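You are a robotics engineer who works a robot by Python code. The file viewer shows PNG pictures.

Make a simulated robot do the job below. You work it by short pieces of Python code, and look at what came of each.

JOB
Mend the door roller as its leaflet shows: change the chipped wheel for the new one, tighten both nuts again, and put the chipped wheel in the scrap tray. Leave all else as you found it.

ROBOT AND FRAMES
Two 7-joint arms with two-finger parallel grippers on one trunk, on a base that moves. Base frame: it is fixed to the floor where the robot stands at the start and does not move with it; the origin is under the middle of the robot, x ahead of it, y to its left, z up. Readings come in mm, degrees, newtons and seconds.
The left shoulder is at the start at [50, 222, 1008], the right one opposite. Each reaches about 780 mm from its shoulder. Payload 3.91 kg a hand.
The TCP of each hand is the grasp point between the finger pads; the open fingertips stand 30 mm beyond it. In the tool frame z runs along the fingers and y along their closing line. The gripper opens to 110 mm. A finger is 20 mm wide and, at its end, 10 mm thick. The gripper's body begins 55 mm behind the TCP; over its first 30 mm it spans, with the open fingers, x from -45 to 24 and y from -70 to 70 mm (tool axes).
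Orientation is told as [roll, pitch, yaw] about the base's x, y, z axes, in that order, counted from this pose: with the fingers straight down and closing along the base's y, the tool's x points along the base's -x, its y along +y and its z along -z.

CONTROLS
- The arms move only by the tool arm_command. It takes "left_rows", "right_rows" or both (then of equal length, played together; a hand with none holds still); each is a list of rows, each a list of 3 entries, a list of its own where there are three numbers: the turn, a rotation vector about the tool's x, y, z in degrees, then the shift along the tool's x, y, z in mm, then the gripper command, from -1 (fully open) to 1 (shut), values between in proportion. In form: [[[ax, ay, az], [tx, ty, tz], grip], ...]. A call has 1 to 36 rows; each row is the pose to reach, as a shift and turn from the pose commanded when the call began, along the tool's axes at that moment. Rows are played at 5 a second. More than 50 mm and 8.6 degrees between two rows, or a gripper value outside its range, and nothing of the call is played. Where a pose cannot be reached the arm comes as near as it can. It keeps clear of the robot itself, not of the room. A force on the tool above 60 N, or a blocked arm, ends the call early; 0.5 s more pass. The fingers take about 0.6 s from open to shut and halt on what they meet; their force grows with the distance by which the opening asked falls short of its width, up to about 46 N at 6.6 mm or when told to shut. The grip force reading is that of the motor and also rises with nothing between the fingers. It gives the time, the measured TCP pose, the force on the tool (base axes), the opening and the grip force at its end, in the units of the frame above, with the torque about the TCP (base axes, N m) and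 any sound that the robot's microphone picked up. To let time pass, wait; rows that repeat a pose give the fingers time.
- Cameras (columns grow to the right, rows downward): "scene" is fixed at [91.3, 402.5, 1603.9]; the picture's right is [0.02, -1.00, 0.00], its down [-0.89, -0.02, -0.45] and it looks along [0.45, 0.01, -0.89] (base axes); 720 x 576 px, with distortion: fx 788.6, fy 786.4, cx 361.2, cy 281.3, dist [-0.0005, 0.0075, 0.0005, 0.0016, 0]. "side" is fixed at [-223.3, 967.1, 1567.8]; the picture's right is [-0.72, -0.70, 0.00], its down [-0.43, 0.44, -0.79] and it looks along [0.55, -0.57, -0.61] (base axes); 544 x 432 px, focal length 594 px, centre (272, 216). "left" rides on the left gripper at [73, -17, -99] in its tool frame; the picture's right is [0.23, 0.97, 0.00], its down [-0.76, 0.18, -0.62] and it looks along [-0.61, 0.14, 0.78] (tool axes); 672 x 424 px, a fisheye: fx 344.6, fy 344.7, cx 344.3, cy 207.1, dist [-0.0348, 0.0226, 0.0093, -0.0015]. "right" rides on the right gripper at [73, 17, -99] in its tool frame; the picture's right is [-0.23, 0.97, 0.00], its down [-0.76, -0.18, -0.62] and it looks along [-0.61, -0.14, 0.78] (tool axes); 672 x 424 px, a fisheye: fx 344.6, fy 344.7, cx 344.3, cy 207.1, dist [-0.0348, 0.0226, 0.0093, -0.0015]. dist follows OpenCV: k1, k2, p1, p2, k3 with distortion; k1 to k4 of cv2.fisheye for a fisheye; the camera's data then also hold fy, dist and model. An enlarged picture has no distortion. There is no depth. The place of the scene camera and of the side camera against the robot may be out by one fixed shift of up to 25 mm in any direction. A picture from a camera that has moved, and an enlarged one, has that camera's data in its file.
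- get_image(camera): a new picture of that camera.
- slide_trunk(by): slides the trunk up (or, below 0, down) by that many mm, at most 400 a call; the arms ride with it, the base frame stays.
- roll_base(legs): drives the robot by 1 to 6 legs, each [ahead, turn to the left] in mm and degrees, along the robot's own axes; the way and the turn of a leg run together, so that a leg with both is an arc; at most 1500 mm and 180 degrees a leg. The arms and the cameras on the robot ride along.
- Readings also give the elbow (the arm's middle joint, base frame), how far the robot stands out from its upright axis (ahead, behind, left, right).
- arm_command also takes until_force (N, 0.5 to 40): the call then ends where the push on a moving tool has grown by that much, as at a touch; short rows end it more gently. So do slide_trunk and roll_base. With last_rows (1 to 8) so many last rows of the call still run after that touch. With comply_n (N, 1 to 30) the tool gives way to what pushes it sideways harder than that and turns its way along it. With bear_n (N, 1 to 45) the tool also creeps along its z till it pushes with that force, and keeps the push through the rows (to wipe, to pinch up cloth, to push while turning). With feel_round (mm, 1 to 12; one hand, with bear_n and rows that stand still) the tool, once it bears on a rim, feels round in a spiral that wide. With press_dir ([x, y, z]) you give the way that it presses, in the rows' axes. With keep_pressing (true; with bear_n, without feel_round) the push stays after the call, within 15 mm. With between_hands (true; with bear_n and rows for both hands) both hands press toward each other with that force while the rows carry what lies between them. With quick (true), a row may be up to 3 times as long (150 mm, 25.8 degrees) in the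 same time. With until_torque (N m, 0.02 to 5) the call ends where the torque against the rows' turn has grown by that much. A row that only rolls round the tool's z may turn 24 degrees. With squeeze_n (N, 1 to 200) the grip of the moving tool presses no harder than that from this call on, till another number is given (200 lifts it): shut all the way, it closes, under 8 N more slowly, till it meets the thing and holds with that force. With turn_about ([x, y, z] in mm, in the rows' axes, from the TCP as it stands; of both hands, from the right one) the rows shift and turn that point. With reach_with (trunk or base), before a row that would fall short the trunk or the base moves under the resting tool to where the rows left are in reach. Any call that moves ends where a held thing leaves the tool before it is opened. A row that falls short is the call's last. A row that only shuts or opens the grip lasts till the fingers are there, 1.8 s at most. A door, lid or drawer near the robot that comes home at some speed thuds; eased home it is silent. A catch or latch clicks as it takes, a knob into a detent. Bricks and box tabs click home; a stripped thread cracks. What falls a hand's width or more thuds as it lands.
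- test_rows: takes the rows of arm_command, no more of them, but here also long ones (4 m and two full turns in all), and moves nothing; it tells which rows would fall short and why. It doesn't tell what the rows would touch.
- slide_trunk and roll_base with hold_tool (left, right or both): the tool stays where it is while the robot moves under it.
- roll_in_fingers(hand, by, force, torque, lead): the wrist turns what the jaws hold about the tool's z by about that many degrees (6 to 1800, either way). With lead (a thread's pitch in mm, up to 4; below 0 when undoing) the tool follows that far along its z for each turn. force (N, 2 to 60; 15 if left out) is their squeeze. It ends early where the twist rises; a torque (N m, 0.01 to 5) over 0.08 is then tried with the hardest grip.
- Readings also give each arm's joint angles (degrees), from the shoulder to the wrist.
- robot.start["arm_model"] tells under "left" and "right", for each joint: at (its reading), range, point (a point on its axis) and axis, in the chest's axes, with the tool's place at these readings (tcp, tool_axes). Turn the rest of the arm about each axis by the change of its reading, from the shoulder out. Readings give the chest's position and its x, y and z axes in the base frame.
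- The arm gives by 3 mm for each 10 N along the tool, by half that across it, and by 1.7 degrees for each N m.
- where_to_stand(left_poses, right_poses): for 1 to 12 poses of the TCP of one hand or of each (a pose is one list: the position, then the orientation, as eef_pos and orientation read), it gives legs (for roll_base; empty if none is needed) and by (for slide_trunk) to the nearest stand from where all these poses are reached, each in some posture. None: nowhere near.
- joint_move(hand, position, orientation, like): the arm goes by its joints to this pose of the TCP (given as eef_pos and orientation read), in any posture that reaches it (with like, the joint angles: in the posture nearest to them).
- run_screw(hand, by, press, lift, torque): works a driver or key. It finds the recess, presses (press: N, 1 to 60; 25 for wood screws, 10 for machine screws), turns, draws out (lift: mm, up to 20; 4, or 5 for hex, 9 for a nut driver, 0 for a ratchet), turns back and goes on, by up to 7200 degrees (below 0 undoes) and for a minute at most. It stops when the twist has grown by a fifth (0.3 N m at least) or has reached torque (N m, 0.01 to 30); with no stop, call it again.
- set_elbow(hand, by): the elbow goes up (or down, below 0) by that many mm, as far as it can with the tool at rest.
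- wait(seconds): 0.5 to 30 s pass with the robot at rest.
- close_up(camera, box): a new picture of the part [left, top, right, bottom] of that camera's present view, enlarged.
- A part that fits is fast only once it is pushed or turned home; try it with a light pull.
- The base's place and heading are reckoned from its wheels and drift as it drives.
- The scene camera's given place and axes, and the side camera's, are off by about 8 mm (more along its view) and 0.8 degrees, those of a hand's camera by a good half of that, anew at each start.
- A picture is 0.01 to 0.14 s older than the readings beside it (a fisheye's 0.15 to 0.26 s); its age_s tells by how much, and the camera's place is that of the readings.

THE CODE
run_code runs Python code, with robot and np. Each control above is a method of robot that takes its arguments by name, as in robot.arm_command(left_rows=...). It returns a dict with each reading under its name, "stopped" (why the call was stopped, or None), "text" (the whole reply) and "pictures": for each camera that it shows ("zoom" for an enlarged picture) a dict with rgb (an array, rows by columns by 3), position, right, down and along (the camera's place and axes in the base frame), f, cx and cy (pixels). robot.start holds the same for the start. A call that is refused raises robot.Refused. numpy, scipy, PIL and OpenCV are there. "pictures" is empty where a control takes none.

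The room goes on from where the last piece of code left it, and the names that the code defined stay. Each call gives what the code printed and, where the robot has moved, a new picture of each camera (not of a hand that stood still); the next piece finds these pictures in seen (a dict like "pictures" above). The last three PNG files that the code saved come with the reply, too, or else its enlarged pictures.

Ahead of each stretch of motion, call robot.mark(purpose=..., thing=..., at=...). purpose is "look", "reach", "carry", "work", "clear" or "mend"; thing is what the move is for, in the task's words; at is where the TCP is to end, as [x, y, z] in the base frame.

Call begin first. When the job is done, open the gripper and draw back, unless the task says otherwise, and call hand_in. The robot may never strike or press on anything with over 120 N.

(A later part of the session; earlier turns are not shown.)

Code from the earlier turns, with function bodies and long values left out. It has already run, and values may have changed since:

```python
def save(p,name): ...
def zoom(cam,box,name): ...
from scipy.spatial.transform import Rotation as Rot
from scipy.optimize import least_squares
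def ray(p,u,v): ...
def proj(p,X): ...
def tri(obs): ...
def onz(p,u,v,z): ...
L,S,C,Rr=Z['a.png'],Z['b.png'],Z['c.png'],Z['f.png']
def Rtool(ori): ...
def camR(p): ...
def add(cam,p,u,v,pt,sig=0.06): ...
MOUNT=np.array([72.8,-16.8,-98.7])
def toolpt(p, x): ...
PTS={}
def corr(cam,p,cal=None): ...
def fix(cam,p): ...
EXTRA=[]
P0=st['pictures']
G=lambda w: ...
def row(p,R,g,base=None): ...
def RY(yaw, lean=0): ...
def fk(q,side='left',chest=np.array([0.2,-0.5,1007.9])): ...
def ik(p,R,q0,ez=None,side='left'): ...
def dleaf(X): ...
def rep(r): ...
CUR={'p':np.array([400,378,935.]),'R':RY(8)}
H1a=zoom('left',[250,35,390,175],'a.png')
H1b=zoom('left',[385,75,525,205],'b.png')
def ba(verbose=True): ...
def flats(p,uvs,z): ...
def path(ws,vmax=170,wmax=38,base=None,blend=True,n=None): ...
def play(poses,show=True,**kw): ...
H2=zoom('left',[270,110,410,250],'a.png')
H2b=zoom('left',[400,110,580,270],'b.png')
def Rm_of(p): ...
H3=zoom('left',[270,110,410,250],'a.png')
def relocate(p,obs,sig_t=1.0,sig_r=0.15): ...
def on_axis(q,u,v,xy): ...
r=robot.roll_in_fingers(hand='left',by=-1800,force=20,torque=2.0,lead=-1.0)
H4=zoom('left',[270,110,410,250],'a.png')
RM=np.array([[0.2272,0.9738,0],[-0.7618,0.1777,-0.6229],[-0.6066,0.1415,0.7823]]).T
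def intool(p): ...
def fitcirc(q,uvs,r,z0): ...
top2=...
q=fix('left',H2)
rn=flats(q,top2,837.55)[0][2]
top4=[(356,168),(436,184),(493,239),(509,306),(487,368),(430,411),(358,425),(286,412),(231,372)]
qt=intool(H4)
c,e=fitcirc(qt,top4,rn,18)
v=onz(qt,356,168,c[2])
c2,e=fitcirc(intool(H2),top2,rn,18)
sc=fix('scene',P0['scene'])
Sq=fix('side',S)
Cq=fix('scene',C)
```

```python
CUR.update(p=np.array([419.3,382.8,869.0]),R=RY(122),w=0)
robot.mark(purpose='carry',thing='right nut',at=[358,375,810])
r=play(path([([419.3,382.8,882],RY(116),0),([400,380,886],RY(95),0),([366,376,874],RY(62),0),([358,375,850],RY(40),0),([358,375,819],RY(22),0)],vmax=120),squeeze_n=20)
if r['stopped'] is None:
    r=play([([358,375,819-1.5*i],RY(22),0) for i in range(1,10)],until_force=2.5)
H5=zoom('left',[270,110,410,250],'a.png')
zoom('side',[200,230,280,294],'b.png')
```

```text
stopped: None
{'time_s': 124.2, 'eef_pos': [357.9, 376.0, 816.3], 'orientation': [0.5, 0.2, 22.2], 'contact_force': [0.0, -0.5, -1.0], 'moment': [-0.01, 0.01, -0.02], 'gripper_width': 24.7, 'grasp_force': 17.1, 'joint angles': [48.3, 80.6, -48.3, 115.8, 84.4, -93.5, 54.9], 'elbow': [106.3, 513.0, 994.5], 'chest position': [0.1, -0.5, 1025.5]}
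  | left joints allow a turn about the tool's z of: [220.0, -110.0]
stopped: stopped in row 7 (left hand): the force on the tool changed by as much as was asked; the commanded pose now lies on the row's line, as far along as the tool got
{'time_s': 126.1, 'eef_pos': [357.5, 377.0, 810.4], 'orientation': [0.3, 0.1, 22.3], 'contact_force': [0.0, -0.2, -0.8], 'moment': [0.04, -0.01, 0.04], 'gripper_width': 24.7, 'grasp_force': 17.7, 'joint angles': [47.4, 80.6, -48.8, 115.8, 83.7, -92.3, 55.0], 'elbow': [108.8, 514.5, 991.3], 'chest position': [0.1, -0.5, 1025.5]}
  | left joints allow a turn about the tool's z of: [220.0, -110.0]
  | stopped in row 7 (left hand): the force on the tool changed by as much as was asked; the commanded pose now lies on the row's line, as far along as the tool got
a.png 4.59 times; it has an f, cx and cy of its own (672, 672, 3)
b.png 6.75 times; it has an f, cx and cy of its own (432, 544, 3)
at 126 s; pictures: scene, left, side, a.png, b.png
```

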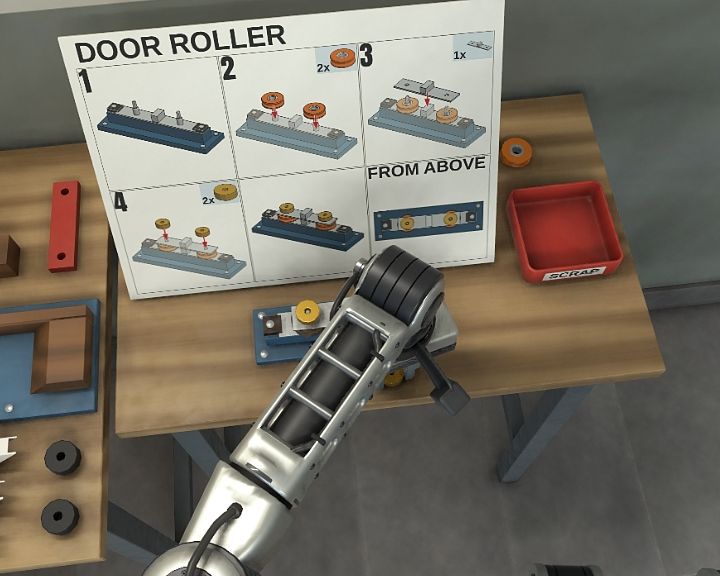

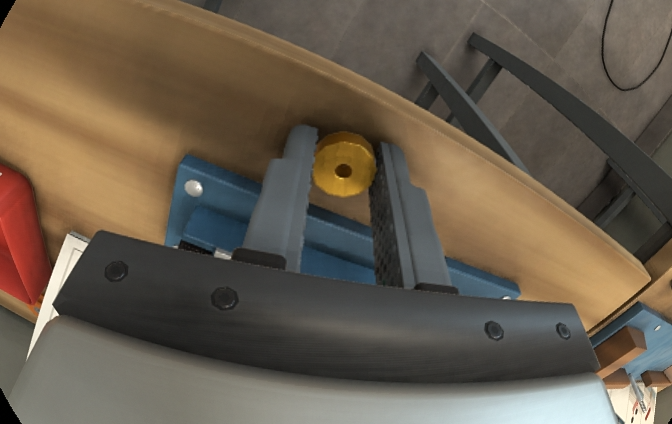

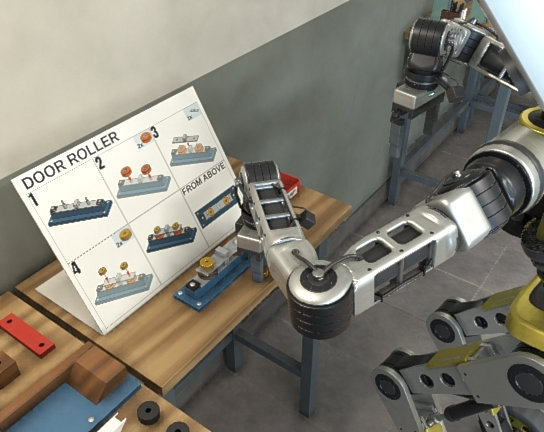

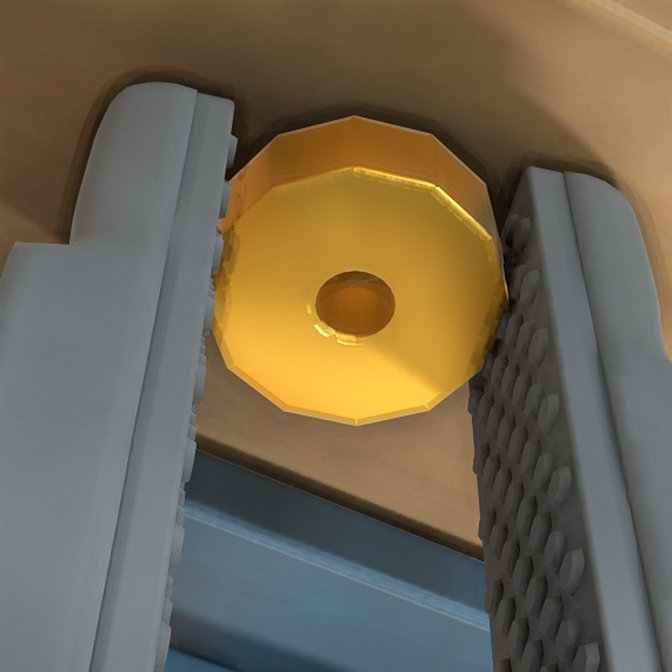

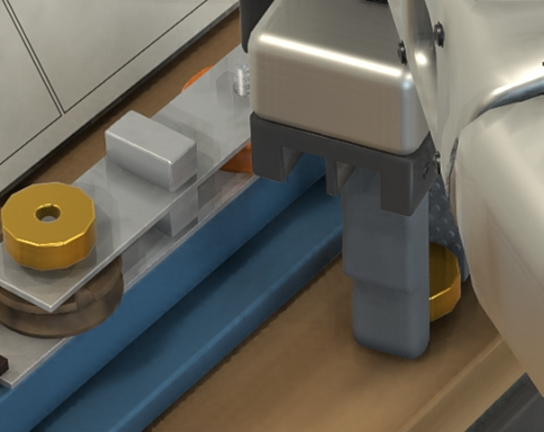

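```python
def est(r,p=None):
    ps=[np.array(r['left_eef_pos'],float)]; Rs=[Rtool(r['left_orientation'])]
    p=p or r['pictures'].get('left')
    if p is not None:
        a,b=Rm_of(p); ps.append(a); Rs.append(b)
    a,b,_,_=fk(r['left_joint angles'],chest=np.array(r['chest position'])); ps.append(a); Rs.append(b)
    R=Rot.from_matrix(np.array(Rs)).mean().as_matrix()
    print('est',np.array(ps).round(1).tolist(),eul(R))
    return np.mean(ps,0),R
def eul(R): return Rot.from_matrix(R@np.diag([-1,1,-1])).as_euler('xyz',degrees=True)
p,R=est(r,H5); CUR.update(p=p,R=RY(22),w=25)
NUT_R_TABLE=p.copy()
robot.mark(purpose='clear',thing='right nut',at=[358,376,850])
r=play([(p,RY(22),38),(p,RY(22),38)]+[(p+[0,0,dz],RY(22-dz/8),38) for dz in (6,20,42)],squeeze_n=200,show=False)
H6=zoom('left',[270,40,410,180],'a.png')
robot.mark(purpose='reach',thing='left nut',at=[407.6,466.4,857])
r=play(path([([366,392,880],RY(10),38),([398,450,886],RY(-5),38),([407.6,466.4,877],RY(-7.5),38),([407.6,466.4,857],RY(-7.5),38)],vmax=110))
H7=zoom('left',[270,110,410,250],'b.png')
H7b=zoom('left',[120,40,300,220],'c.png')
est(r)
```

```text
est [[357.5, 377.0, 810.4], [359.2, 374.6, 809.8], [357.7, 375.1, 809.3]] [ 0.38  0.08 22.32]
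a.png 4.22 times; it has an f, cx and cy of its own (672, 672, 3)
stopped: None
{'time_s': 129.9, 'eef_pos': [406.9, 466.5, 858.1], 'orientation': [0.6, 0.3, -7.2], 'contact_force': [-0.3, 2.5, 2.2], 'moment': [0.0, 0.0, -0.04], 'gripper_width': 38.7, 'grasp_force': 0.1, 'joint angles': [55.3, 75.8, -43.8, 92.7, 81.9, -102.8, 5.4], 'elbow': [130.7, 505.0, 989.0], 'chest position': [-0.1, -0.6, 1025.6]}
  | left joints allow a turn about the tool's z of: [170.0, -160.0]
b.png 4.59 times; it has an f, cx and cy of its own (672, 672, 3)
c.png 2.67 times; it has an f, cx and cy of its own (672, 672, 3)
est [[406.9, 466.5, 858.1], [407.9, 465.5, 858.3]] [ 0.54  0.24 -7.22]
at 130 s; pictures: scene, left, side, a.png, b.png, c.png
```

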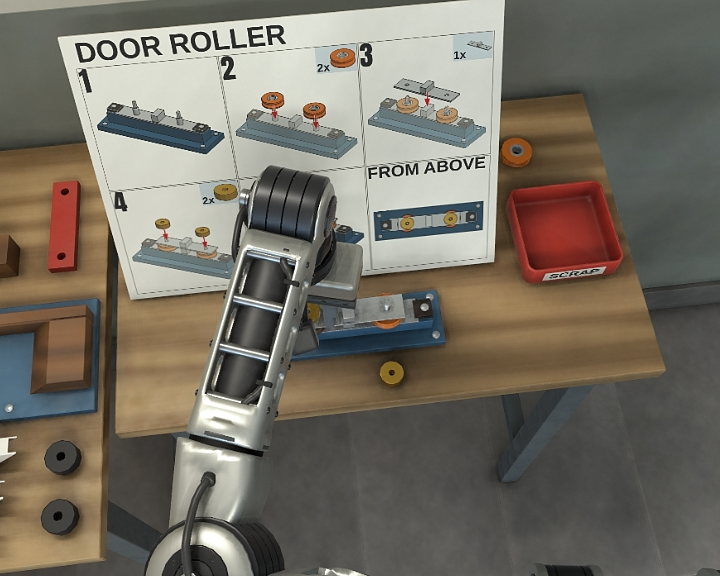

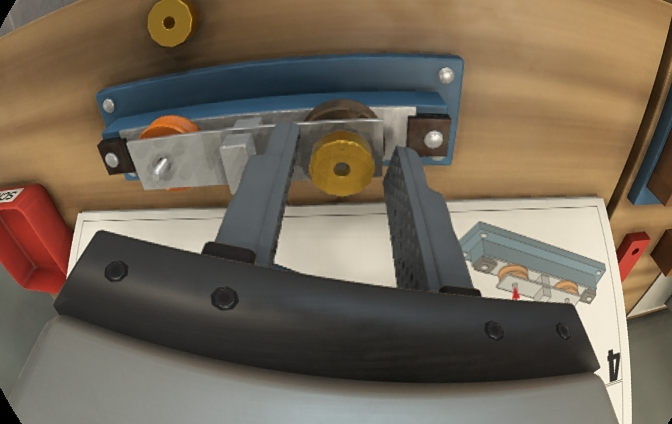

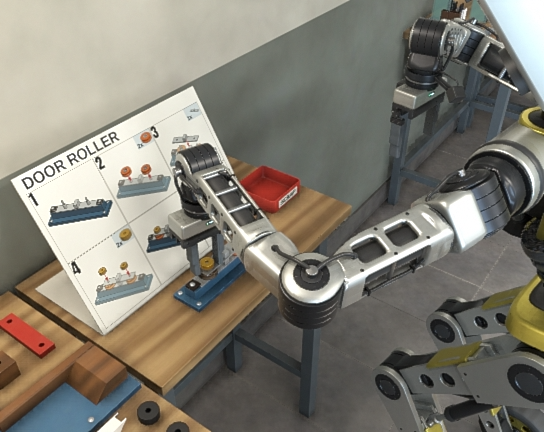

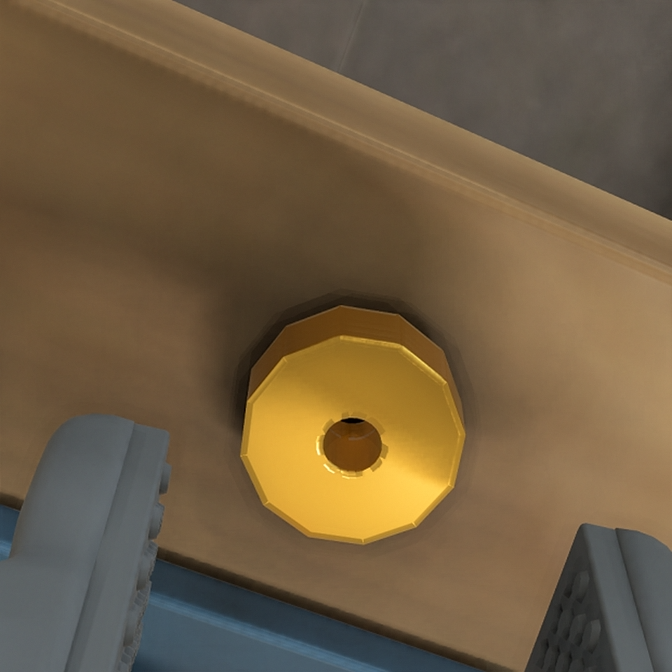

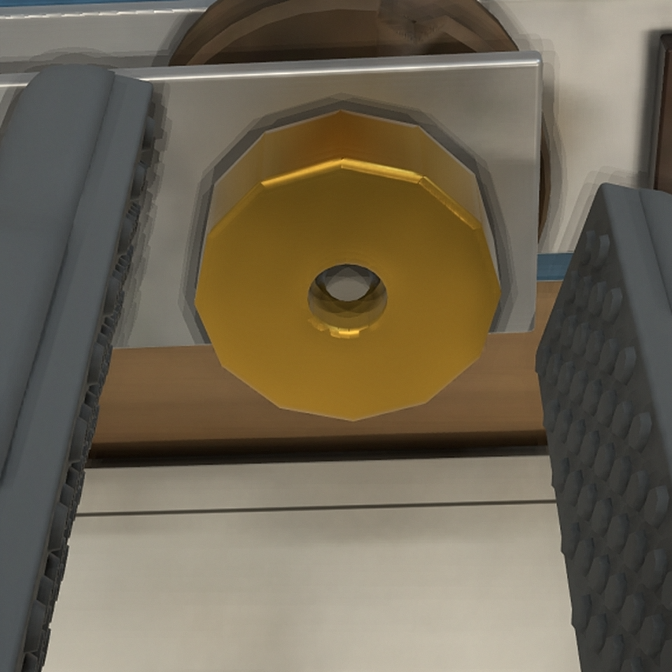

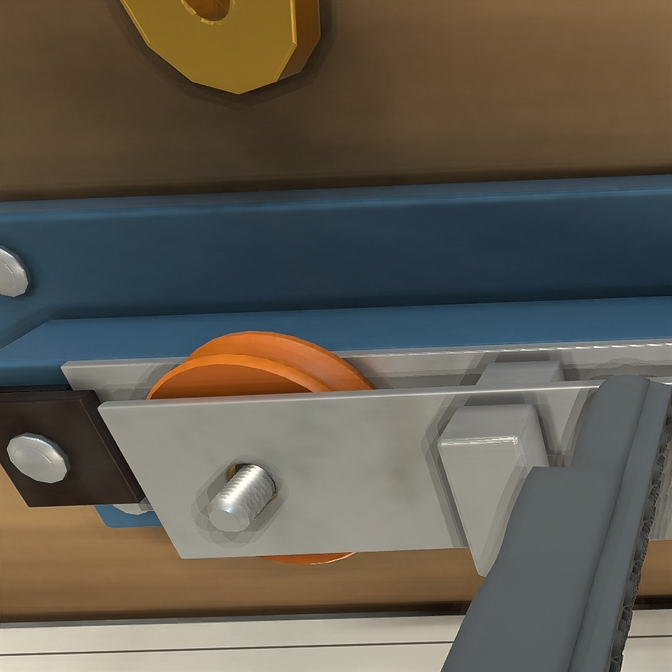

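```python
top7=[(343,159),(422,175),(480,229),(501,296),(481,360),(425,406),(353,421),(279,408),(219,363),(195,300),(208,233),(263,182)]
c,e=fitcirc(intool(H7),top7,rn,18); print(c,e)
q=relocate(H7,[('plNL',540,60),('nutL',347,297)])
print(Rm_of(H7)[0],eul(Rm_of(H7)[1]))
top6=[(340,336),(401,345),(448,382),(465,435),(455,487),(417,527),(363,544),(307,537),(263,502),(242,454),(247,400),(284,356)]
q=fix('left',H6); c6,e=fitcirc(q,top6,rn,790); print('nut R on table',c6,e,flats(q,top6,c6[2]))
```

```text
[-0.36 -0.68 18.77] 0.21699318643270793
reloc [-0.38  1.21 -1.5   0.15  0.04 -0.11] cost 10.2
[407.65 465.68 859.01] [ 0.63  0.3  -7.27]
nut R on table [358.87 375.32 792.16] 0.14815291667779995 (array([358.87, 375.32,  13.03]), np.float64(5.713307731793642), array([6., 6., 6., 6., 6., 6., 5., 5., 5., 5., 6., 6.]))
at 130 s; pictures: none, as the robot has not moved
```

```python
CUR.update(p=np.array([407.3,467.0,857.0]),R=Rtool([0.45,0.2,-7.25]))
r=play([([407.5,466.5,856.7],RY(-7.5),35),([407.6,466.3,856.5],RY(-7.5),33)],show=False)
robot.mark(purpose='work',thing='left nut',at=[407.6,466.3,868])
r=robot.roll_in_fingers(hand='left',by=-1800,force=20,torque=2.0,lead=-1.0)
rep(r)
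H8=zoom('left',[270,110,410,250],'a.png')
H8f=robot.get_image(camera='left')['pictures']['left']
est(r,H8)
```

```text
stopped: None
{'time_s': 201.4, 'eef_pos': [406.4, 466.8, 862.8], 'orientation': [-0.4, 0.2, 142.0], 'contact_force': [-0.6, -0.5, 0.5], 'moment': [0.0, -0.01, -0.01], 'gripper_width': 38.8, 'grasp_force': 0.1, 'joint angles': [37.8, 66.4, -15.6, 93.1, 70.8, -114.1, 151.8], 'elbow': [141.9, 495.8, 936.4], 'chest position': [-0.7, -0.1, 1024.3]}
  | fingers rolled: -1050.0
  | strokes: 7
a.png 4.59 times; it has an f, cx and cy of its own (672, 672, 3)
est [[406.4, 466.8, 862.8], [407.5, 466.1, 860.8], [406.0, 466.4, 860.8]] [ -0.41   0.11 141.96]
at 201 s; pictures: scene, left, side, a.png
```

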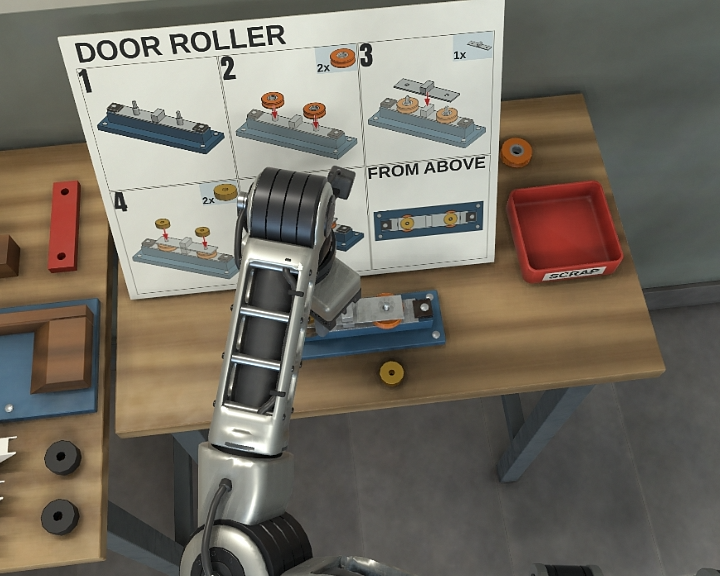

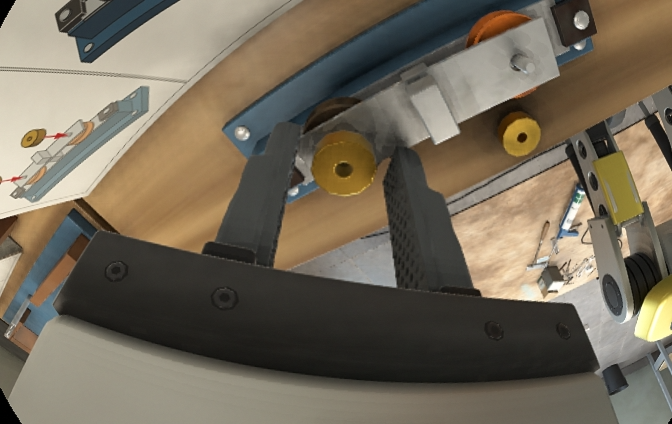

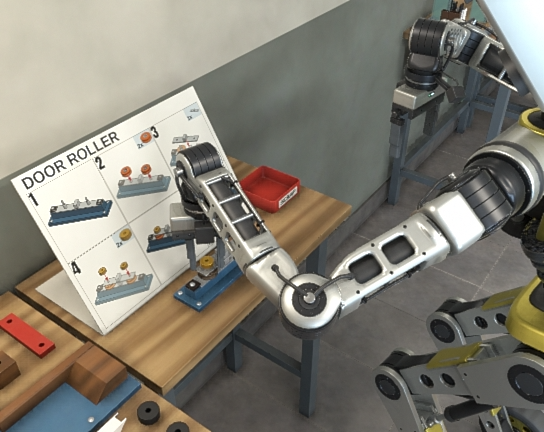

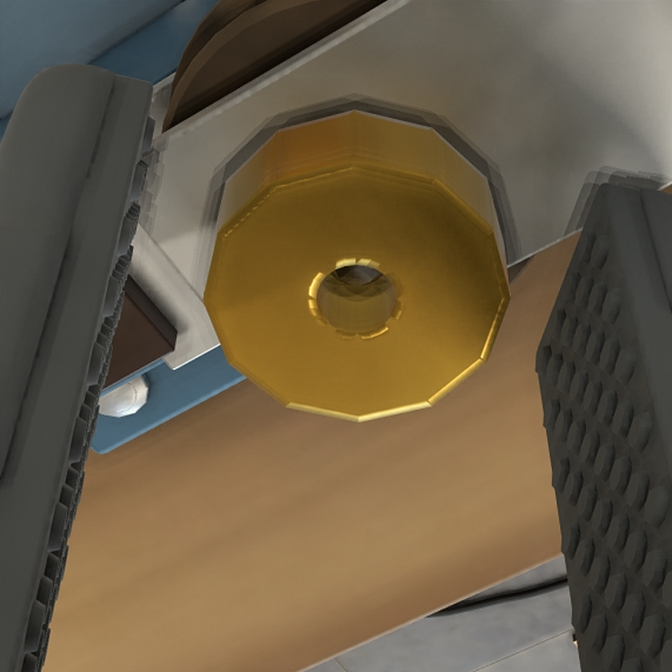

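```python
H8b=zoom('left',[470,0,630,160],'b.png')
H8c=zoom('left',[200,90,310,200],'c.png')
for k in PTS: print(k,proj(fix('left',H8),PTS[k]),proj(fix('left',H8b),PTS[k]),proj(fix('left',H8c),PTS[k]))
robot.mark(purpose='work',thing='left nut',at=[407.6,466.3,868])
r=robot.roll_in_fingers(hand='left',by=-1080,force=20,torque=2.0,lead=-1.0)
rep(r)
H9=zoom('left',[270,110,410,250],'a.png')
est(r,H9)
```

```text
b.png 2.05 times; it has an f, cx and cy of its own (672, 672, 3)
c.png 5.28 times; it has an f, cx and cy of its own (672, 672, 3)
clL [ 28.56 330.01] [-420.01  667.53] [475.45 541.37]
clR [1852.18 -731.96] [395.43 192.67] [2577.23 -682.59]
nutL [355.4 268.9] [-273.86  640.2 ] [852.14 470.94]
nutR [1391.   -299.57] [189.21 386.01] [2045.7  -184.24]
rivFL [-134.79   99.36] [-493.05  564.39] [287.18 275.54]
rivFR [ 1747.54 -1175.26] [348.64  -5.55] [ 2456.62 -1193.5 ]
rivNL [112.47 378.36] [-382.48  689.15] [572.16 597.09]
rivNR [1788.76 -556.47] [367.07 271.14] [2504.13 -480.32]
blFL [665.35 -81.34] [-135.26  483.59] [1209.37   67.28]
blFR [ 810.67 -167.48] [-70.29 445.07] [1376.85  -32.01]
blNL [795.15 148.42] [-77.23 586.33] [1358.97  332.09]
blNR [920.1   81.24] [-21.35 556.29] [1502.98  254.65]
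plFR [1531.03 -698.63] [251.82 207.57] [2207.09 -644.17]
plNL [285.42 377.63] [-305.15  688.82] [771.48 596.25]
plNR [1584.49 -313.47] [275.73 379.8 ] [2268.71 -200.26]
stopped: it has come off its thread and is still held
{'time_s': 242.9, 'eef_pos': [406.2, 464.6, 866.7], 'orientation': [-0.6, 0.1, 141.6], 'contact_force': [0.1, -0.5, -1.1], 'moment': [-0.01, 0.0, -0.01], 'gripper_width': 24.3, 'grasp_force': 17.5, 'joint angles': [40.6, 68.6, -19.7, 93.3, 73.4, -112.6, 152.4], 'elbow': [138.1, 499.1, 947.1], 'chest position': [-1.1, 0.1, 1025.3]}
  | fingers rolled: -540.0
  | strokes: 4
  | stopped: it has come off its thread and is still held
a.png 4.59 times; it has an f, cx and cy of its own (672, 672, 3)
est [[406.2, 464.6, 866.7], [407.6, 464.8, 867.3], [405.6, 465.8, 867.4]] [ -0.58   0.07 141.57]
at 243 s; pictures: scene, left, side, b.png, c.png, a.png
```

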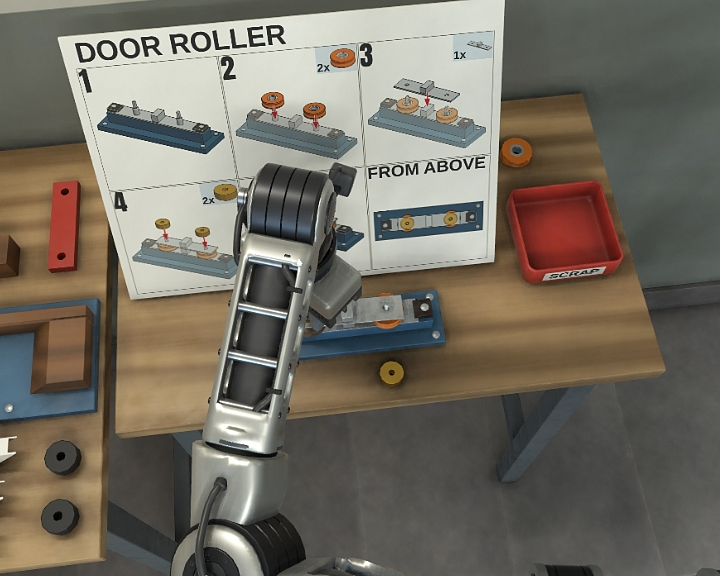

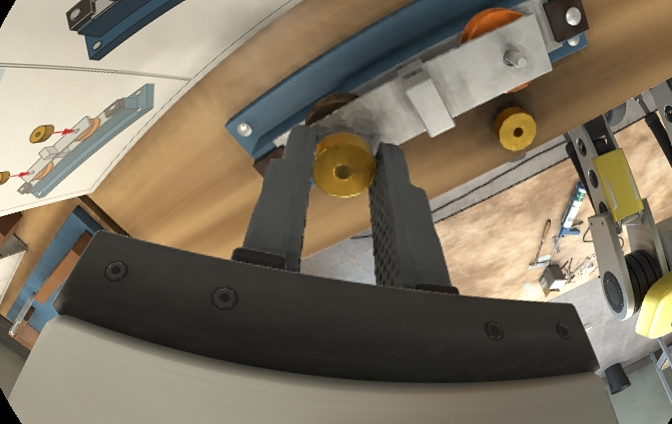

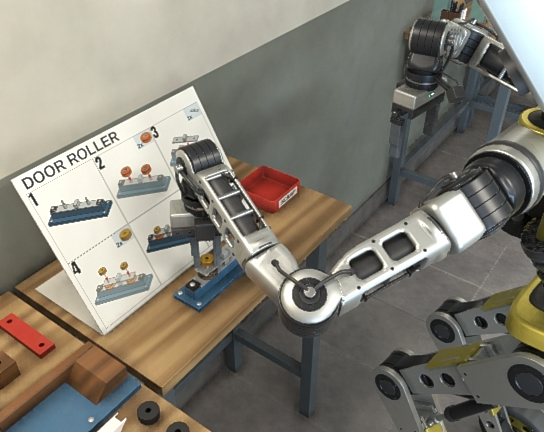

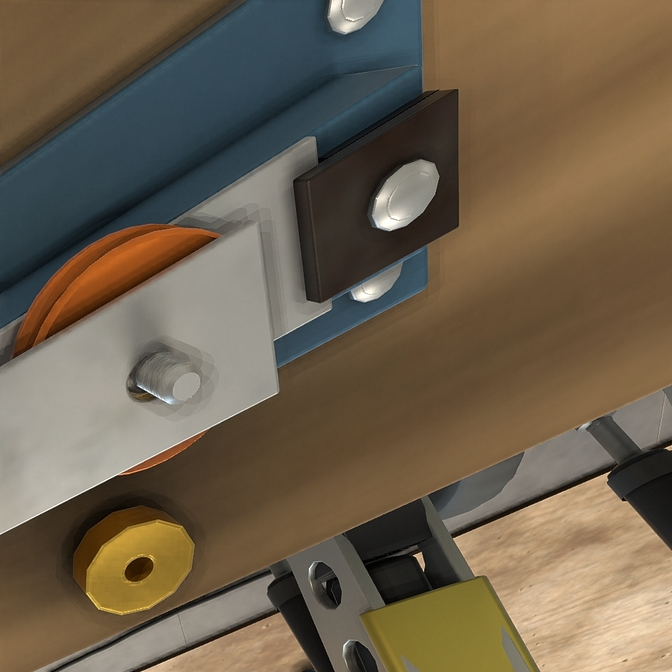

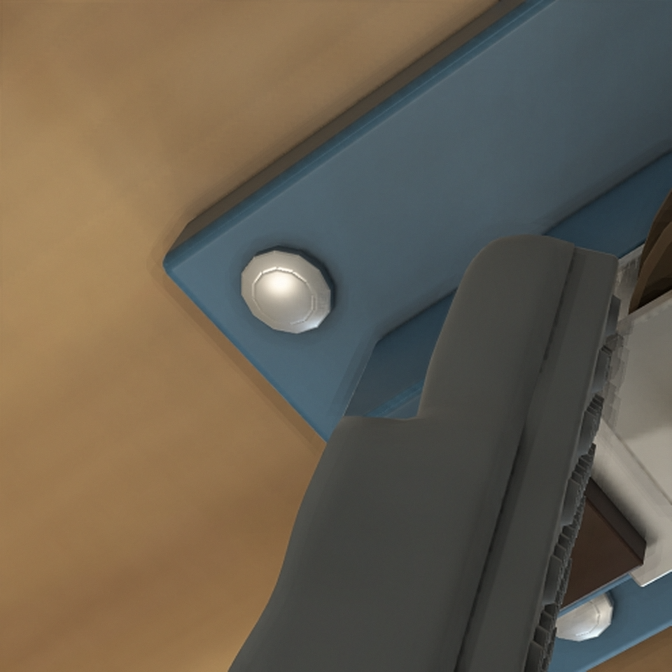

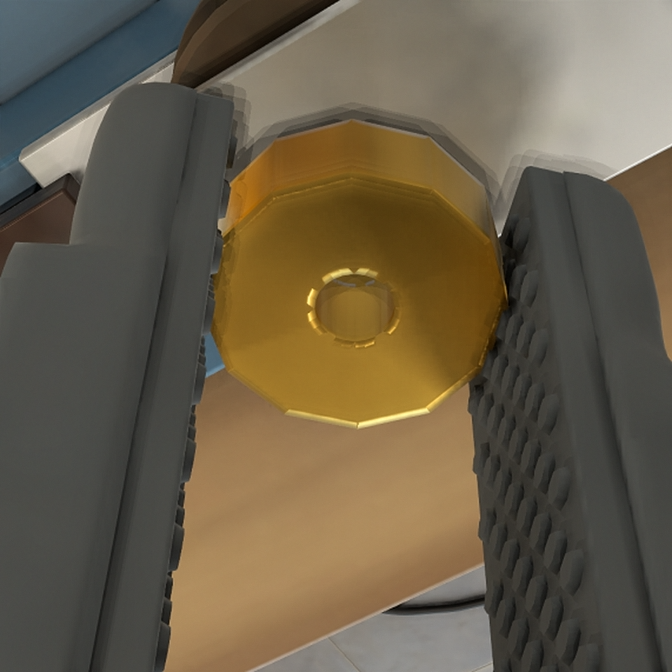

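```python
CUR.update(p=np.array([406.6,465.2,867.1]),R=Rtool([-0.5,0.1,141.6]),w=0)
robot.mark(purpose='carry',thing='left nut',at=[347,458,810])
r=play(path([([406.7,465.4,875],RY(141),0),([406,465,884],RY(132),0),([388,463,887],RY(108),0),([355,459,875],RY(70),0),([347,458,850],RY(43),0),([347,458,818],RY(22),0)],vmax=120),squeeze_n=20)
est(r)
if r['stopped'] is None:
    r=play([([347,458,818-1.5*i],RY(22),0) for i in range(1,10)],until_force=3)
H10=zoom('left',[270,110,410,250],'a.png')
p,R=est(r,H10)
```

```text
stopped: None
{'time_s': 246.7, 'eef_pos': [348.3, 460.0, 817.3], 'orientation': [0.1, 0.1, 21.9], 'contact_force': [0.5, 0.5, -0.5], 'moment': [-0.01, 0.02, 0.0], 'gripper_width': 24.3, 'grasp_force': 17.0, 'joint angles': [38.0, 91.2, -41.6, 107.0, 89.9, -86.4, 38.1], 'elbow': [66.9, 519.1, 1029.6], 'chest position': [-0.0, 0.0, 1022.5]}
  | left joints allow a turn about the tool's z of: [210.0, -130.0]
est [[348.3, 460.0, 817.3], [347.2, 458.8, 817.3]] [ 0.06  0.11 21.88]
stopped: stopped in row 8 (left hand): the force on the tool changed by as much as was asked; the commanded pose now lies on the row's line, as far along as the tool got
{'time_s': 248.9, 'eef_pos': [346.9, 459.3, 809.6], 'orientation': [0.0, 0.0, 22.1], 'contact_force': [-0.5, -0.6, -0.4], 'moment': [-0.01, -0.02, 0.06], 'gripper_width': 24.3, 'grasp_force': 17.2, 'joint angles': [37.2, 91.1, -42.3, 106.9, 89.4, -85.0, 38.3], 'elbow': [67.0, 520.3, 1027.4], 'chest position': [-0.0, 0.0, 1022.4]}
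  | left joints allow a turn about the tool's z of: [210.0, -130.0]
  | stopped in row 8 (left hand): the force on the tool changed by as much as was asked; the commanded pose now lies on the row's line, as far along as the tool got
a.png 4.59 times; it has an f, cx and cy of its own (672, 672, 3)
est [[346.9, 459.3, 809.6], [347.3, 457.9, 809.5], [347.0, 459.0, 809.1]] [ 0.03  0.04 22.06]
at 249 s; pictures: scene, left, side, a.png
```

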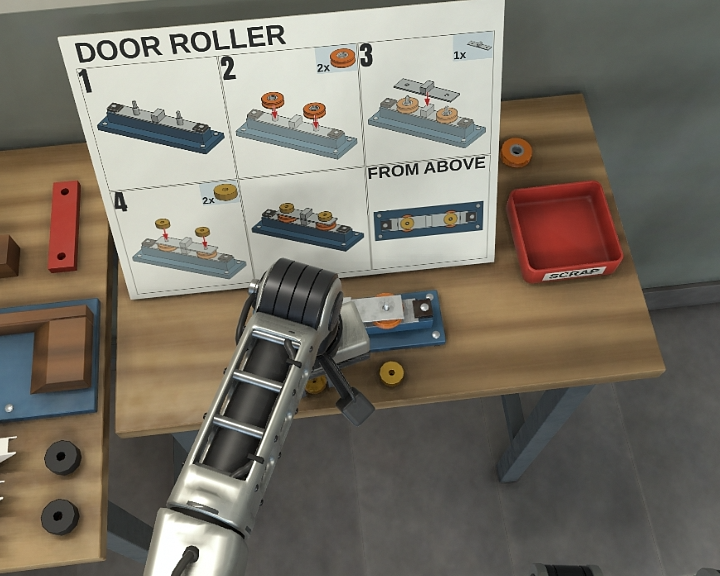

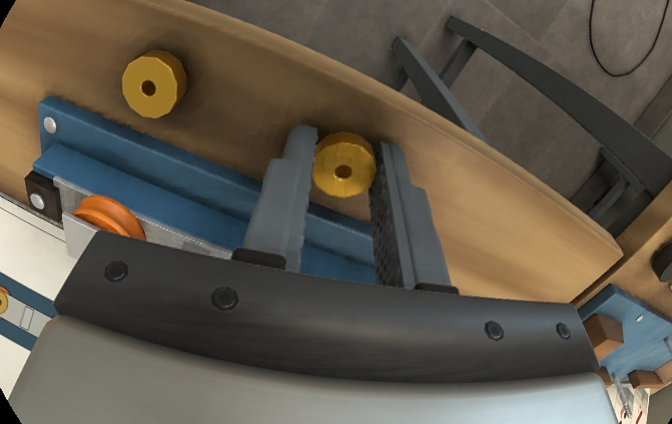

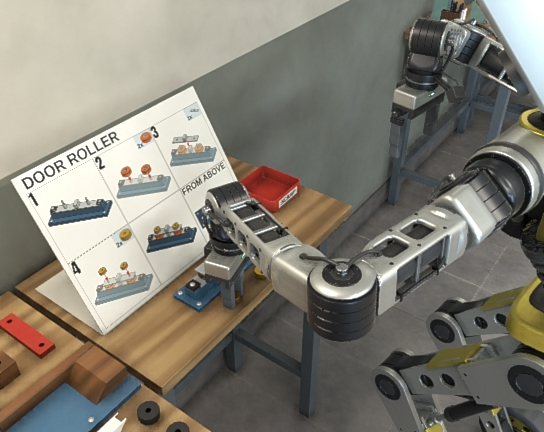

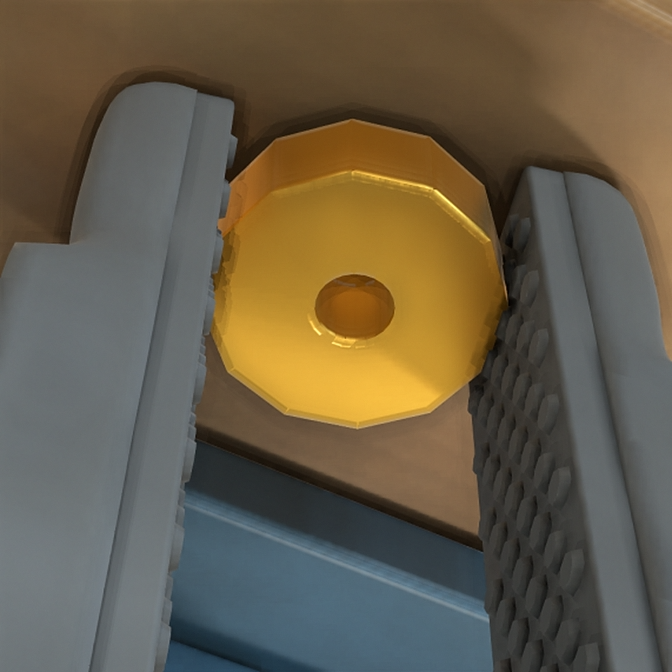

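```python
H10b=zoom('left',[20,30,200,210],'c.png')
CUR.update(p=p,R=RY(22),w=25); NUT_L_TABLE=p.copy()
robot.mark(purpose='clear',thing='left nut',at=[347,458,850])
ps=[(p,RY(22),38),(p,RY(22),38)]+[(p+[0,0,dz],RY(22-dz/8),38) for dz in (6,20,42)]
r=play(ps,squeeze_n=200,show=False)
H11=zoom('left',[270,40,410,180],'b.png')
robot.mark(purpose='reach',thing='top plate',at=[413.6,424.7,856.5])
r=play(path([([358,452,878],RY(14),34),([402,430,884],RY(8),28),([413.6,424.7,875],RY(8),26),([413.6,424.7,856.8],RY(8),26)],vmax=110))
H12=zoom('left',[270,110,410,250],'a.png')
H12b=zoom('left',[150,60,290,200],'b.png')
H12c=zoom('left',[390,110,530,250],'c.png')
est(r,H12)
```

```text
c.png 1.68 times; it has an f, cx and cy of its own (672, 672, 3)
b.png 4.22 times; it has an f, cx and cy of its own (672, 672, 3)
stopped: None
{'time_s': 252.7, 'eef_pos': [413.3, 423.1, 859.3], 'orientation': [0.2, 0.0, 7.8], 'contact_force': [-0.2, -2.1, 2.4], 'moment': [-0.07, -0.01, -0.01], 'gripper_width': 26.5, 'grasp_force': 0.6, 'joint angles': [53.8, 70.9, -39.4, 97.2, 80.3, -107.1, 27.7], 'elbow': [149.2, 500.5, 969.6], 'chest position': [-1.4, -0.7, 1021.1]}
  | left joints allow a turn about the tool's z of: [200.0, -140.0]
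a.png 4.59 times; it has an f, cx and cy of its own (672, 672, 3)
b.png 3.66 times; it has an f, cx and cy of its own (672, 672, 3)
c.png 3.97 times; it has an f, cx and cy of its own (672, 672, 3)
est [[413.3, 423.1, 859.3], [413.1, 422.5, 858.5], [412.5, 424.0, 859.6]] [0.23 0.05 7.89]
at 253 s; pictures: scene, left, side, a.png, b.png, c.png
```

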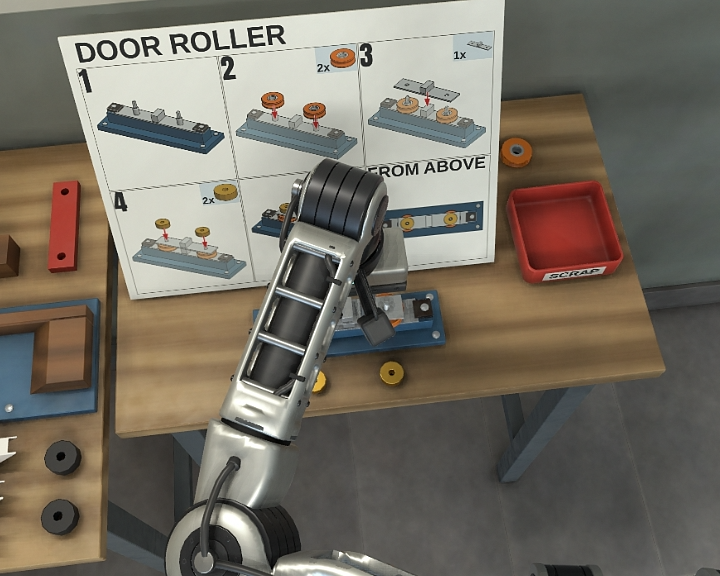

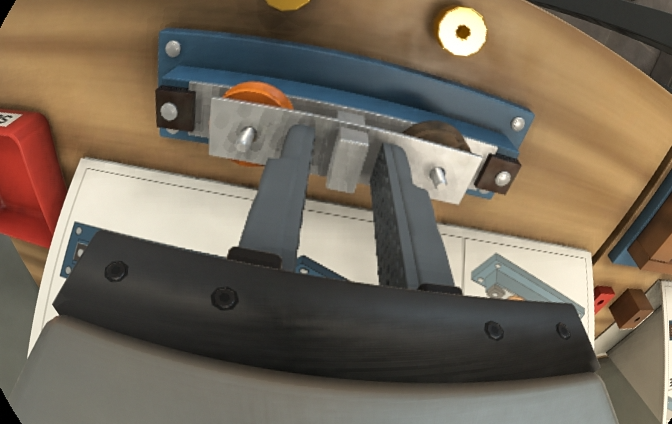

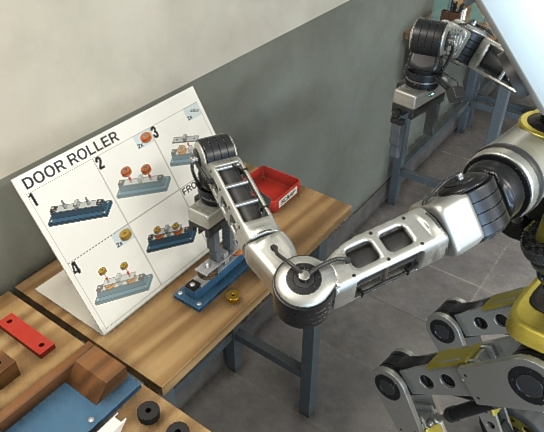

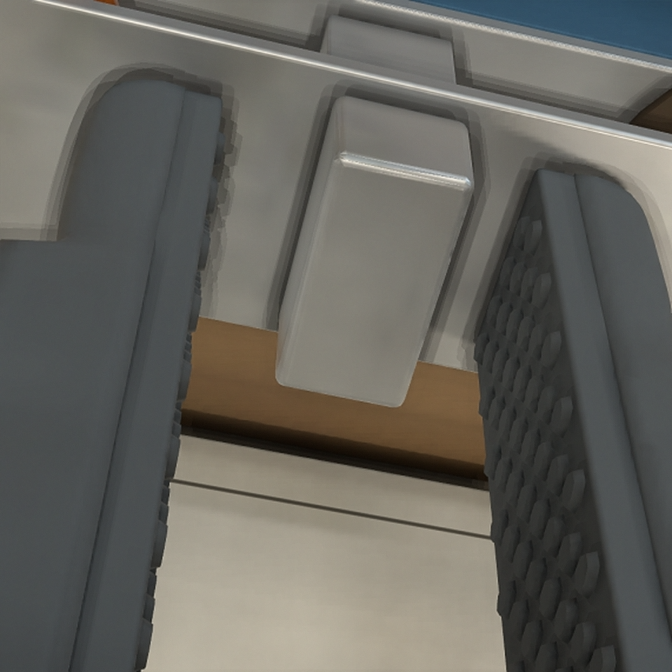

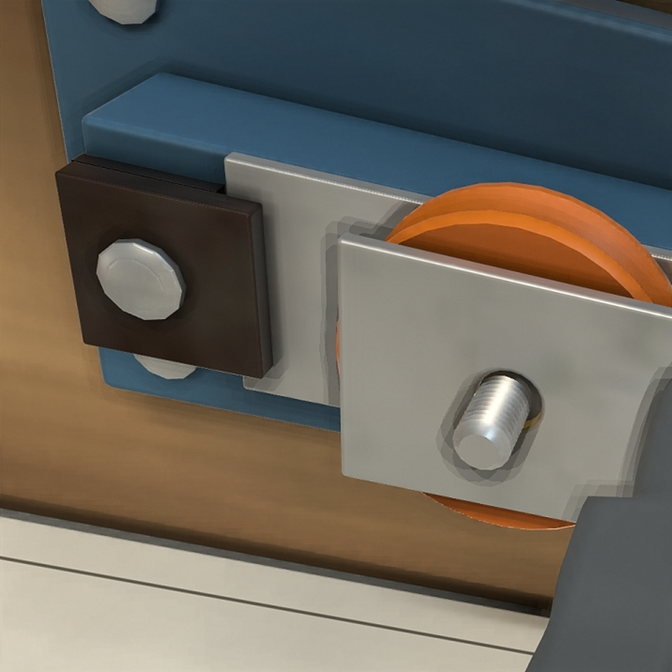

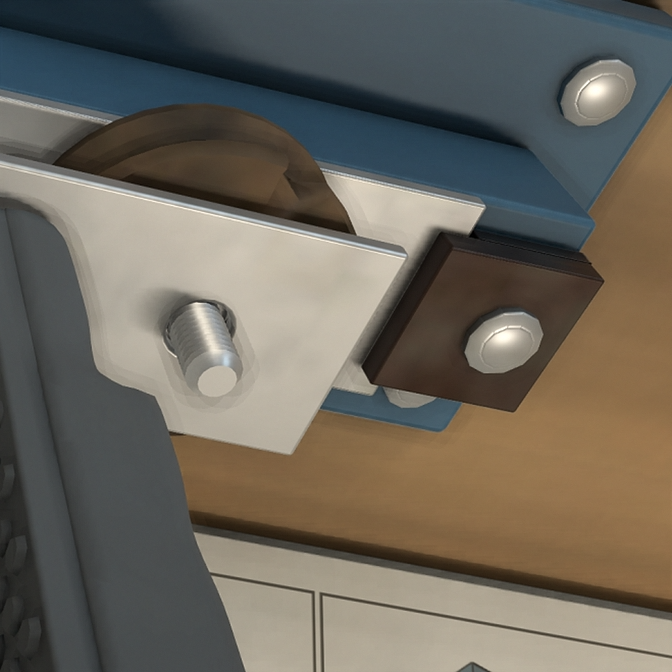

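```python
r=robot.wait(seconds=0.5); rep(r)
H13=zoom('left',[270,110,410,250],'a.png'); est(r,H13)
for k,u,v in [('clR',404,195),('rivFR',356,4),('stR',186,387)]: add('left',H8b,u,v,k,0.08 if k!='rivFR' else 0.2)
add('left',H8c,285,290,'rivFL',0.07)
for k,u,v in [('clR',139,279),('stR',483,450),('blpNR',226,157),('blpFR',246,388)]: add('left',H12b,u,v,k,0.06)
for k,u,v in [('clL',504,342),('rivNL',598,93),('stL',217,381),('blpNL',486,207),('blpFL',372,395)]: add('left',H12c,u,v,k,0.06)
for k,u,v in [('clR',37,457),('stR',229,518),('blpNR',62,366)]: add('left',H7b,u,v,k,0.08)
for k,u,v in [('nutL',347,297),('plNL',540,60)]: add('left',H7,u,v,k,0.06)
for k,u,v in [('stR',436,462),('blpNR',244,254),('blpFR',220,422)]: add('left',H1a,u,v,k,0.06)
for k,u,v in [('stL',323,433),('blpNL',491,327)]: add('left',H1b,u,v,k,0.06)
for k,u,v in [('stR',368,274),('blpNR',10,6)]: add('left',H2,u,v,k,0.06)
for k,u,v in [('stL',451,262),('blpNL',624,82)]: add('left',H2b,u,v,k,0.07)
add('left',H7,348,283,'stL',0.06)
for k,u,v in [('blpFR',315,138),('blpNR',331,309)]: add('left',H8b,u,v,k,0.08)
for k,u,v in [('blpNL',204,403),('blpFL',194,262)]: add('scene',C,u,v,k,0.04)
EXTRA.append(lambda P:list((P['stR']-P['nutR'])[:2]/0.15)+list((P['stL']-P['nutL'])[:2]/0.15)+[(P['stR'][2]-P['stL'][2])/0.15]+[(P[k][2]-P['blpNR'][2])/0.2 for k in('blpNL','blpFR','blpFL')])
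V=ba()
```

```text
stopped: None
{'time_s': 253.2, 'eef_pos': [413.3, 423.1, 859.3], 'orientation': [0.2, 0.0, 7.8], 'contact_force': [0.4, 0.1, 2.1], 'moment': [-0.09, -0.03, -0.01], 'gripper_width': 26.5, 'grasp_force': 0.7, 'joint angles': [53.7, 70.9, -39.4, 97.2, 80.4, -107.1, 27.7], 'elbow': [149.2, 500.5, 969.6], 'chest position': [-1.4, -0.7, 1021.1]}
a.png 4.59 times; it has an f, cx and cy of its own (672, 672, 3)
est [[413.3, 423.1, 859.3], [413.1, 422.6, 858.5], [412.1, 423.7, 859.0]] [0.19 0.1  7.89]
cost 42.88614133434372 shift [-13.16  -3.09  -6.35]
left [ 0.11 -0.95  4.82 -0.3  -0.08 -0.16] [0.39 0.46 0.55 0.16 0.13 0.16]
right [-0.85  1.43  4.77 -0.12 -0.58  0.18] [2.48 2.26 2.42 0.31 0.28 0.31]
scene [-16.05  -2.99  -9.23  -0.63  -0.24  -0.02] [5.61 5.52 3.76 0.4  0.37 0.23]
side [-13.55  -3.97  -5.07   0.28   0.14   0.11] [7.07 5.93 7.02 0.33 0.34 0.38]
blFL [424.04 431.66 836.8 ] [0.6  0.49 1.01]
blFR [425.64 420.05 836.77] [0.61 0.44 1.01]
blNL [401.19 427.79 836.76] [0.49 0.46 1.01]
blNR [402.85 417.07 836.77] [0.5  0.42 1.  ]
blpFL [416.3 500.6 810.3] [0.51 0.57 0.75]
blpFR [437.11 351.14 810.33] [0.49 0.41 0.72]
blpNL [388.94 496.61 810.26] [0.43 0.52 0.74]
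blpNR [409.64 347.38 810.29] [0.45 0.4  0.72]
clL [401.64 507.08 815.25] [0.48 0.59 0.76]
clR [424.59 340.85 815.26] [0.48 0.41 0.71]
nutL [407.54 465.45 839.2 ] [0.38 0.37 0.67]
nutR [418.85 382.52 839.22] [0.4  0.33 0.67]
plFR [434.91 366.89 826.01] [0.54 0.37 0.8 ]
plNL [390.87 480.5  826.02] [0.41 0.44 0.76]
plNR [407.57 363.37 826.01] [0.46 0.36 0.78]
rivFL [423.24 521.63 788.67] [0.59 0.7  0.89]
rivFR [448.77 333.15 788.67] [0.62 0.48 0.86]
rivNL [377.37 514.97 788.65] [0.49 0.63 0.86]
rivNR [403.66 327.1  788.59] [0.56 0.46 0.88]
stL [407.63 465.45 836.6 ] [0.38 0.37 0.65]
stR [418.87 382.59 836.57] [0.38 0.32 0.64]
[205.1, 45.2, 1085.7] [ 0.11 -0.05 -0.08 -0.03 -0.   -0.05]
[222.7, 322.3, 1122.1] [ 0.19 -0.14 -0.16 -0.06 -0.02 -0.06]
[330.6, 350.3, 1032.8] [-0.07  0.09  0.51  0.04  0.01  0.01]
[333.7, 457.1, 957.9] [-0.43  0.21 -0.14  0.03  0.04 -0.03]
[343.6, 395.4, 957.3] [ 0.51  0.58 -1.04  0.08  0.01 -0.01]
[345.0, 375.1, 957.1] [-0.21 -0.48  0.94 -0.07 -0.07  0.07]
[474.6, 433.8, 959.7] [-0.06 -0.2  -0.03 -0.04  0.02 -0.01]
at 253 s; pictures: scene, side, a.png
```

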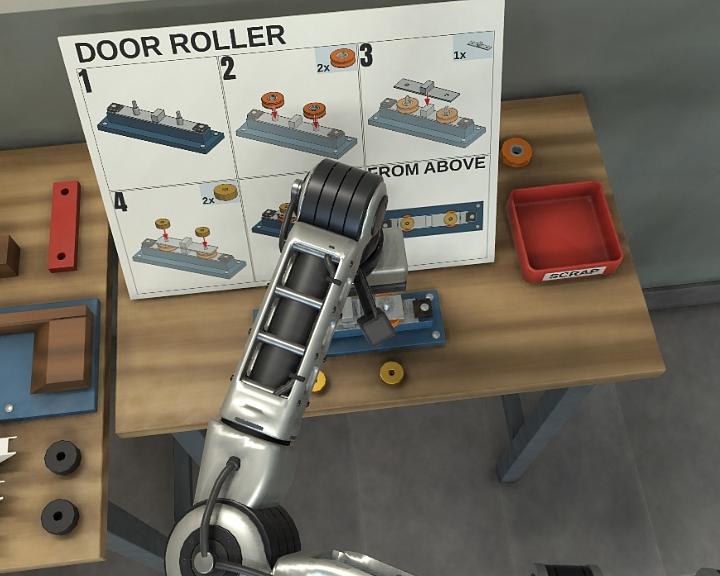

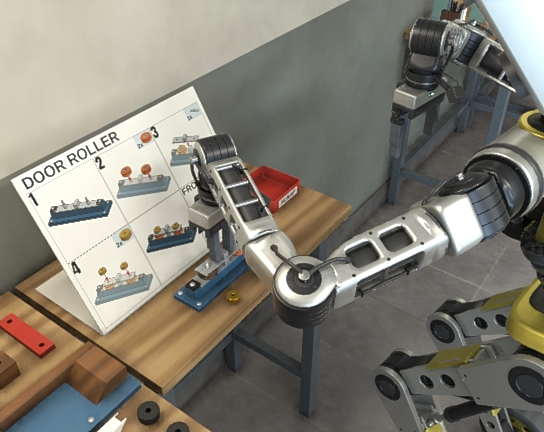

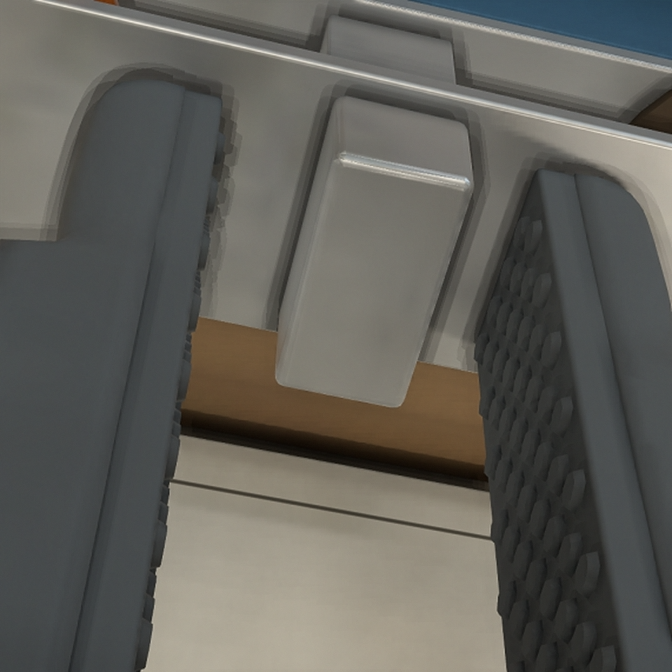

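```python
qt=intool(H12)
blk=[(339,160),(472,186),(404,408),(275,383)]
for z in (19,20,21,22):
    X=np.array([onz(qt,u,v,z) for u,v in blk]); print(z,X.mean(0),np.linalg.norm(X[0]-X[1]),np.linalg.norm(X[1]-X[2]),np.degrees(np.arctan2(*(X[1]-X[2]+X[0]-X[3])[1::-1])))
# studs and plate in the tool frame, from the fitted view
key=tuple(np.round(H12['position'],1)); v=V[key]
Pt,Rt=Rm_of(H12); o,Rc=corr('left',H12)
dR=Rot.from_rotvec(np.radians(v[3:])).as_matrix(); Rt=dR@Rt; Pt=o+v[:3]+dR@(Pt-o)
print('tool',Pt,eul(Rt))
for k in ['stL','stR','plNL','plNR','plFR','blNL','blFR']: print(k,Rt.T@(PTS[k]-Pt))
print('plate now',onz(intool(H12b),341,238,31.3),onz(intool(H12b),343,475,31.3),onz(intool(H12c),406,252,31.3),onz(intool(H12c),293,455,31.3))
print('holes',onz(intool(H12b),512,402,31.3),onz(intool(H12c),200,330,31.3), 'r',np.linalg.norm(onz(intool(H12c),164,330,31.3)-onz(intool(H12c),236,328,31.3))/2)
print('mid',(PTS['stL']+PTS['stR'])/2, np.degrees(np.arctan2(*(PTS['stL']-PTS['stR'])[1::-1]))-90, np.linalg.norm(PTS['stL']-PTS['stR']))
sc=fix('scene',seen['scene'])
print('table corners',[onz(sc,u,v,779.3) for u,v in [(117,433),(390,402),(664,371),(582,93)]])
print('leaf',onz(sc,495,261,783),'tray',[onz(sc,u,v,817) for u,v in [(507,191),(601,181),(622,258),(526,271)]],onz(sc,530,283,779.3))
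```

```text
19 [ 0.84  1.08 19.  ] 10.93247981388416 22.825746235412403 0.632384775740139
20 [ 0.22  1.23 20.  ] 11.028937336274373 23.027138322665973 0.6323847757401324
21 [-0.4   1.39 21.  ] 11.125394858664585 23.228530409919532 0.6323847757401353
22 [-1.01  1.54 22.  ] 11.2218523810548 23.4299224971731 0.632384775740138
tool [413.63 423.22 857.52] [0.32 0.11 7.95]
stL [ 0.06 42.54 21.17]
stR [  0.39 -41.07  20.72]
plNL [14.55 59.7  31.87]
plNR [ 14.22 -58.61  31.2 ]
plFR [-13.34 -58.9   31.15]
blNL [11.65  6.13 20.82]
blFR [-11.49  -4.91  20.71]
plate now [ 14.93 -58.03  31.3 ] [-12.84 -58.59  31.3 ] [13.95 60.07 31.3 ] [-13.83  60.53  31.3 ]
holes [  0.72 -40.42  31.3 ] [-0.08 42.99 31.3 ] r 3.903865405414434
mid [413.25 424.02 836.58] 7.7249144483647 83.61357359960282
table corners [array([288.93, 664.3 , 779.3 ]), array([328.65, 376.95, 779.3 ]), array([369.77,  79.78, 779.3 ]), array([750.35, 129.97, 779.3 ])]
leaf [499.41 256.4  783.  ] tray [array([573.76, 243.64, 817.  ]), array([589.61, 133.4 , 817.  ]), array([488.14, 121.52, 817.  ]), array([469.84, 228.96, 817.  ])] [473.59 217.2  779.3 ]
at 253 s; pictures: none, as the robot has not moved
```

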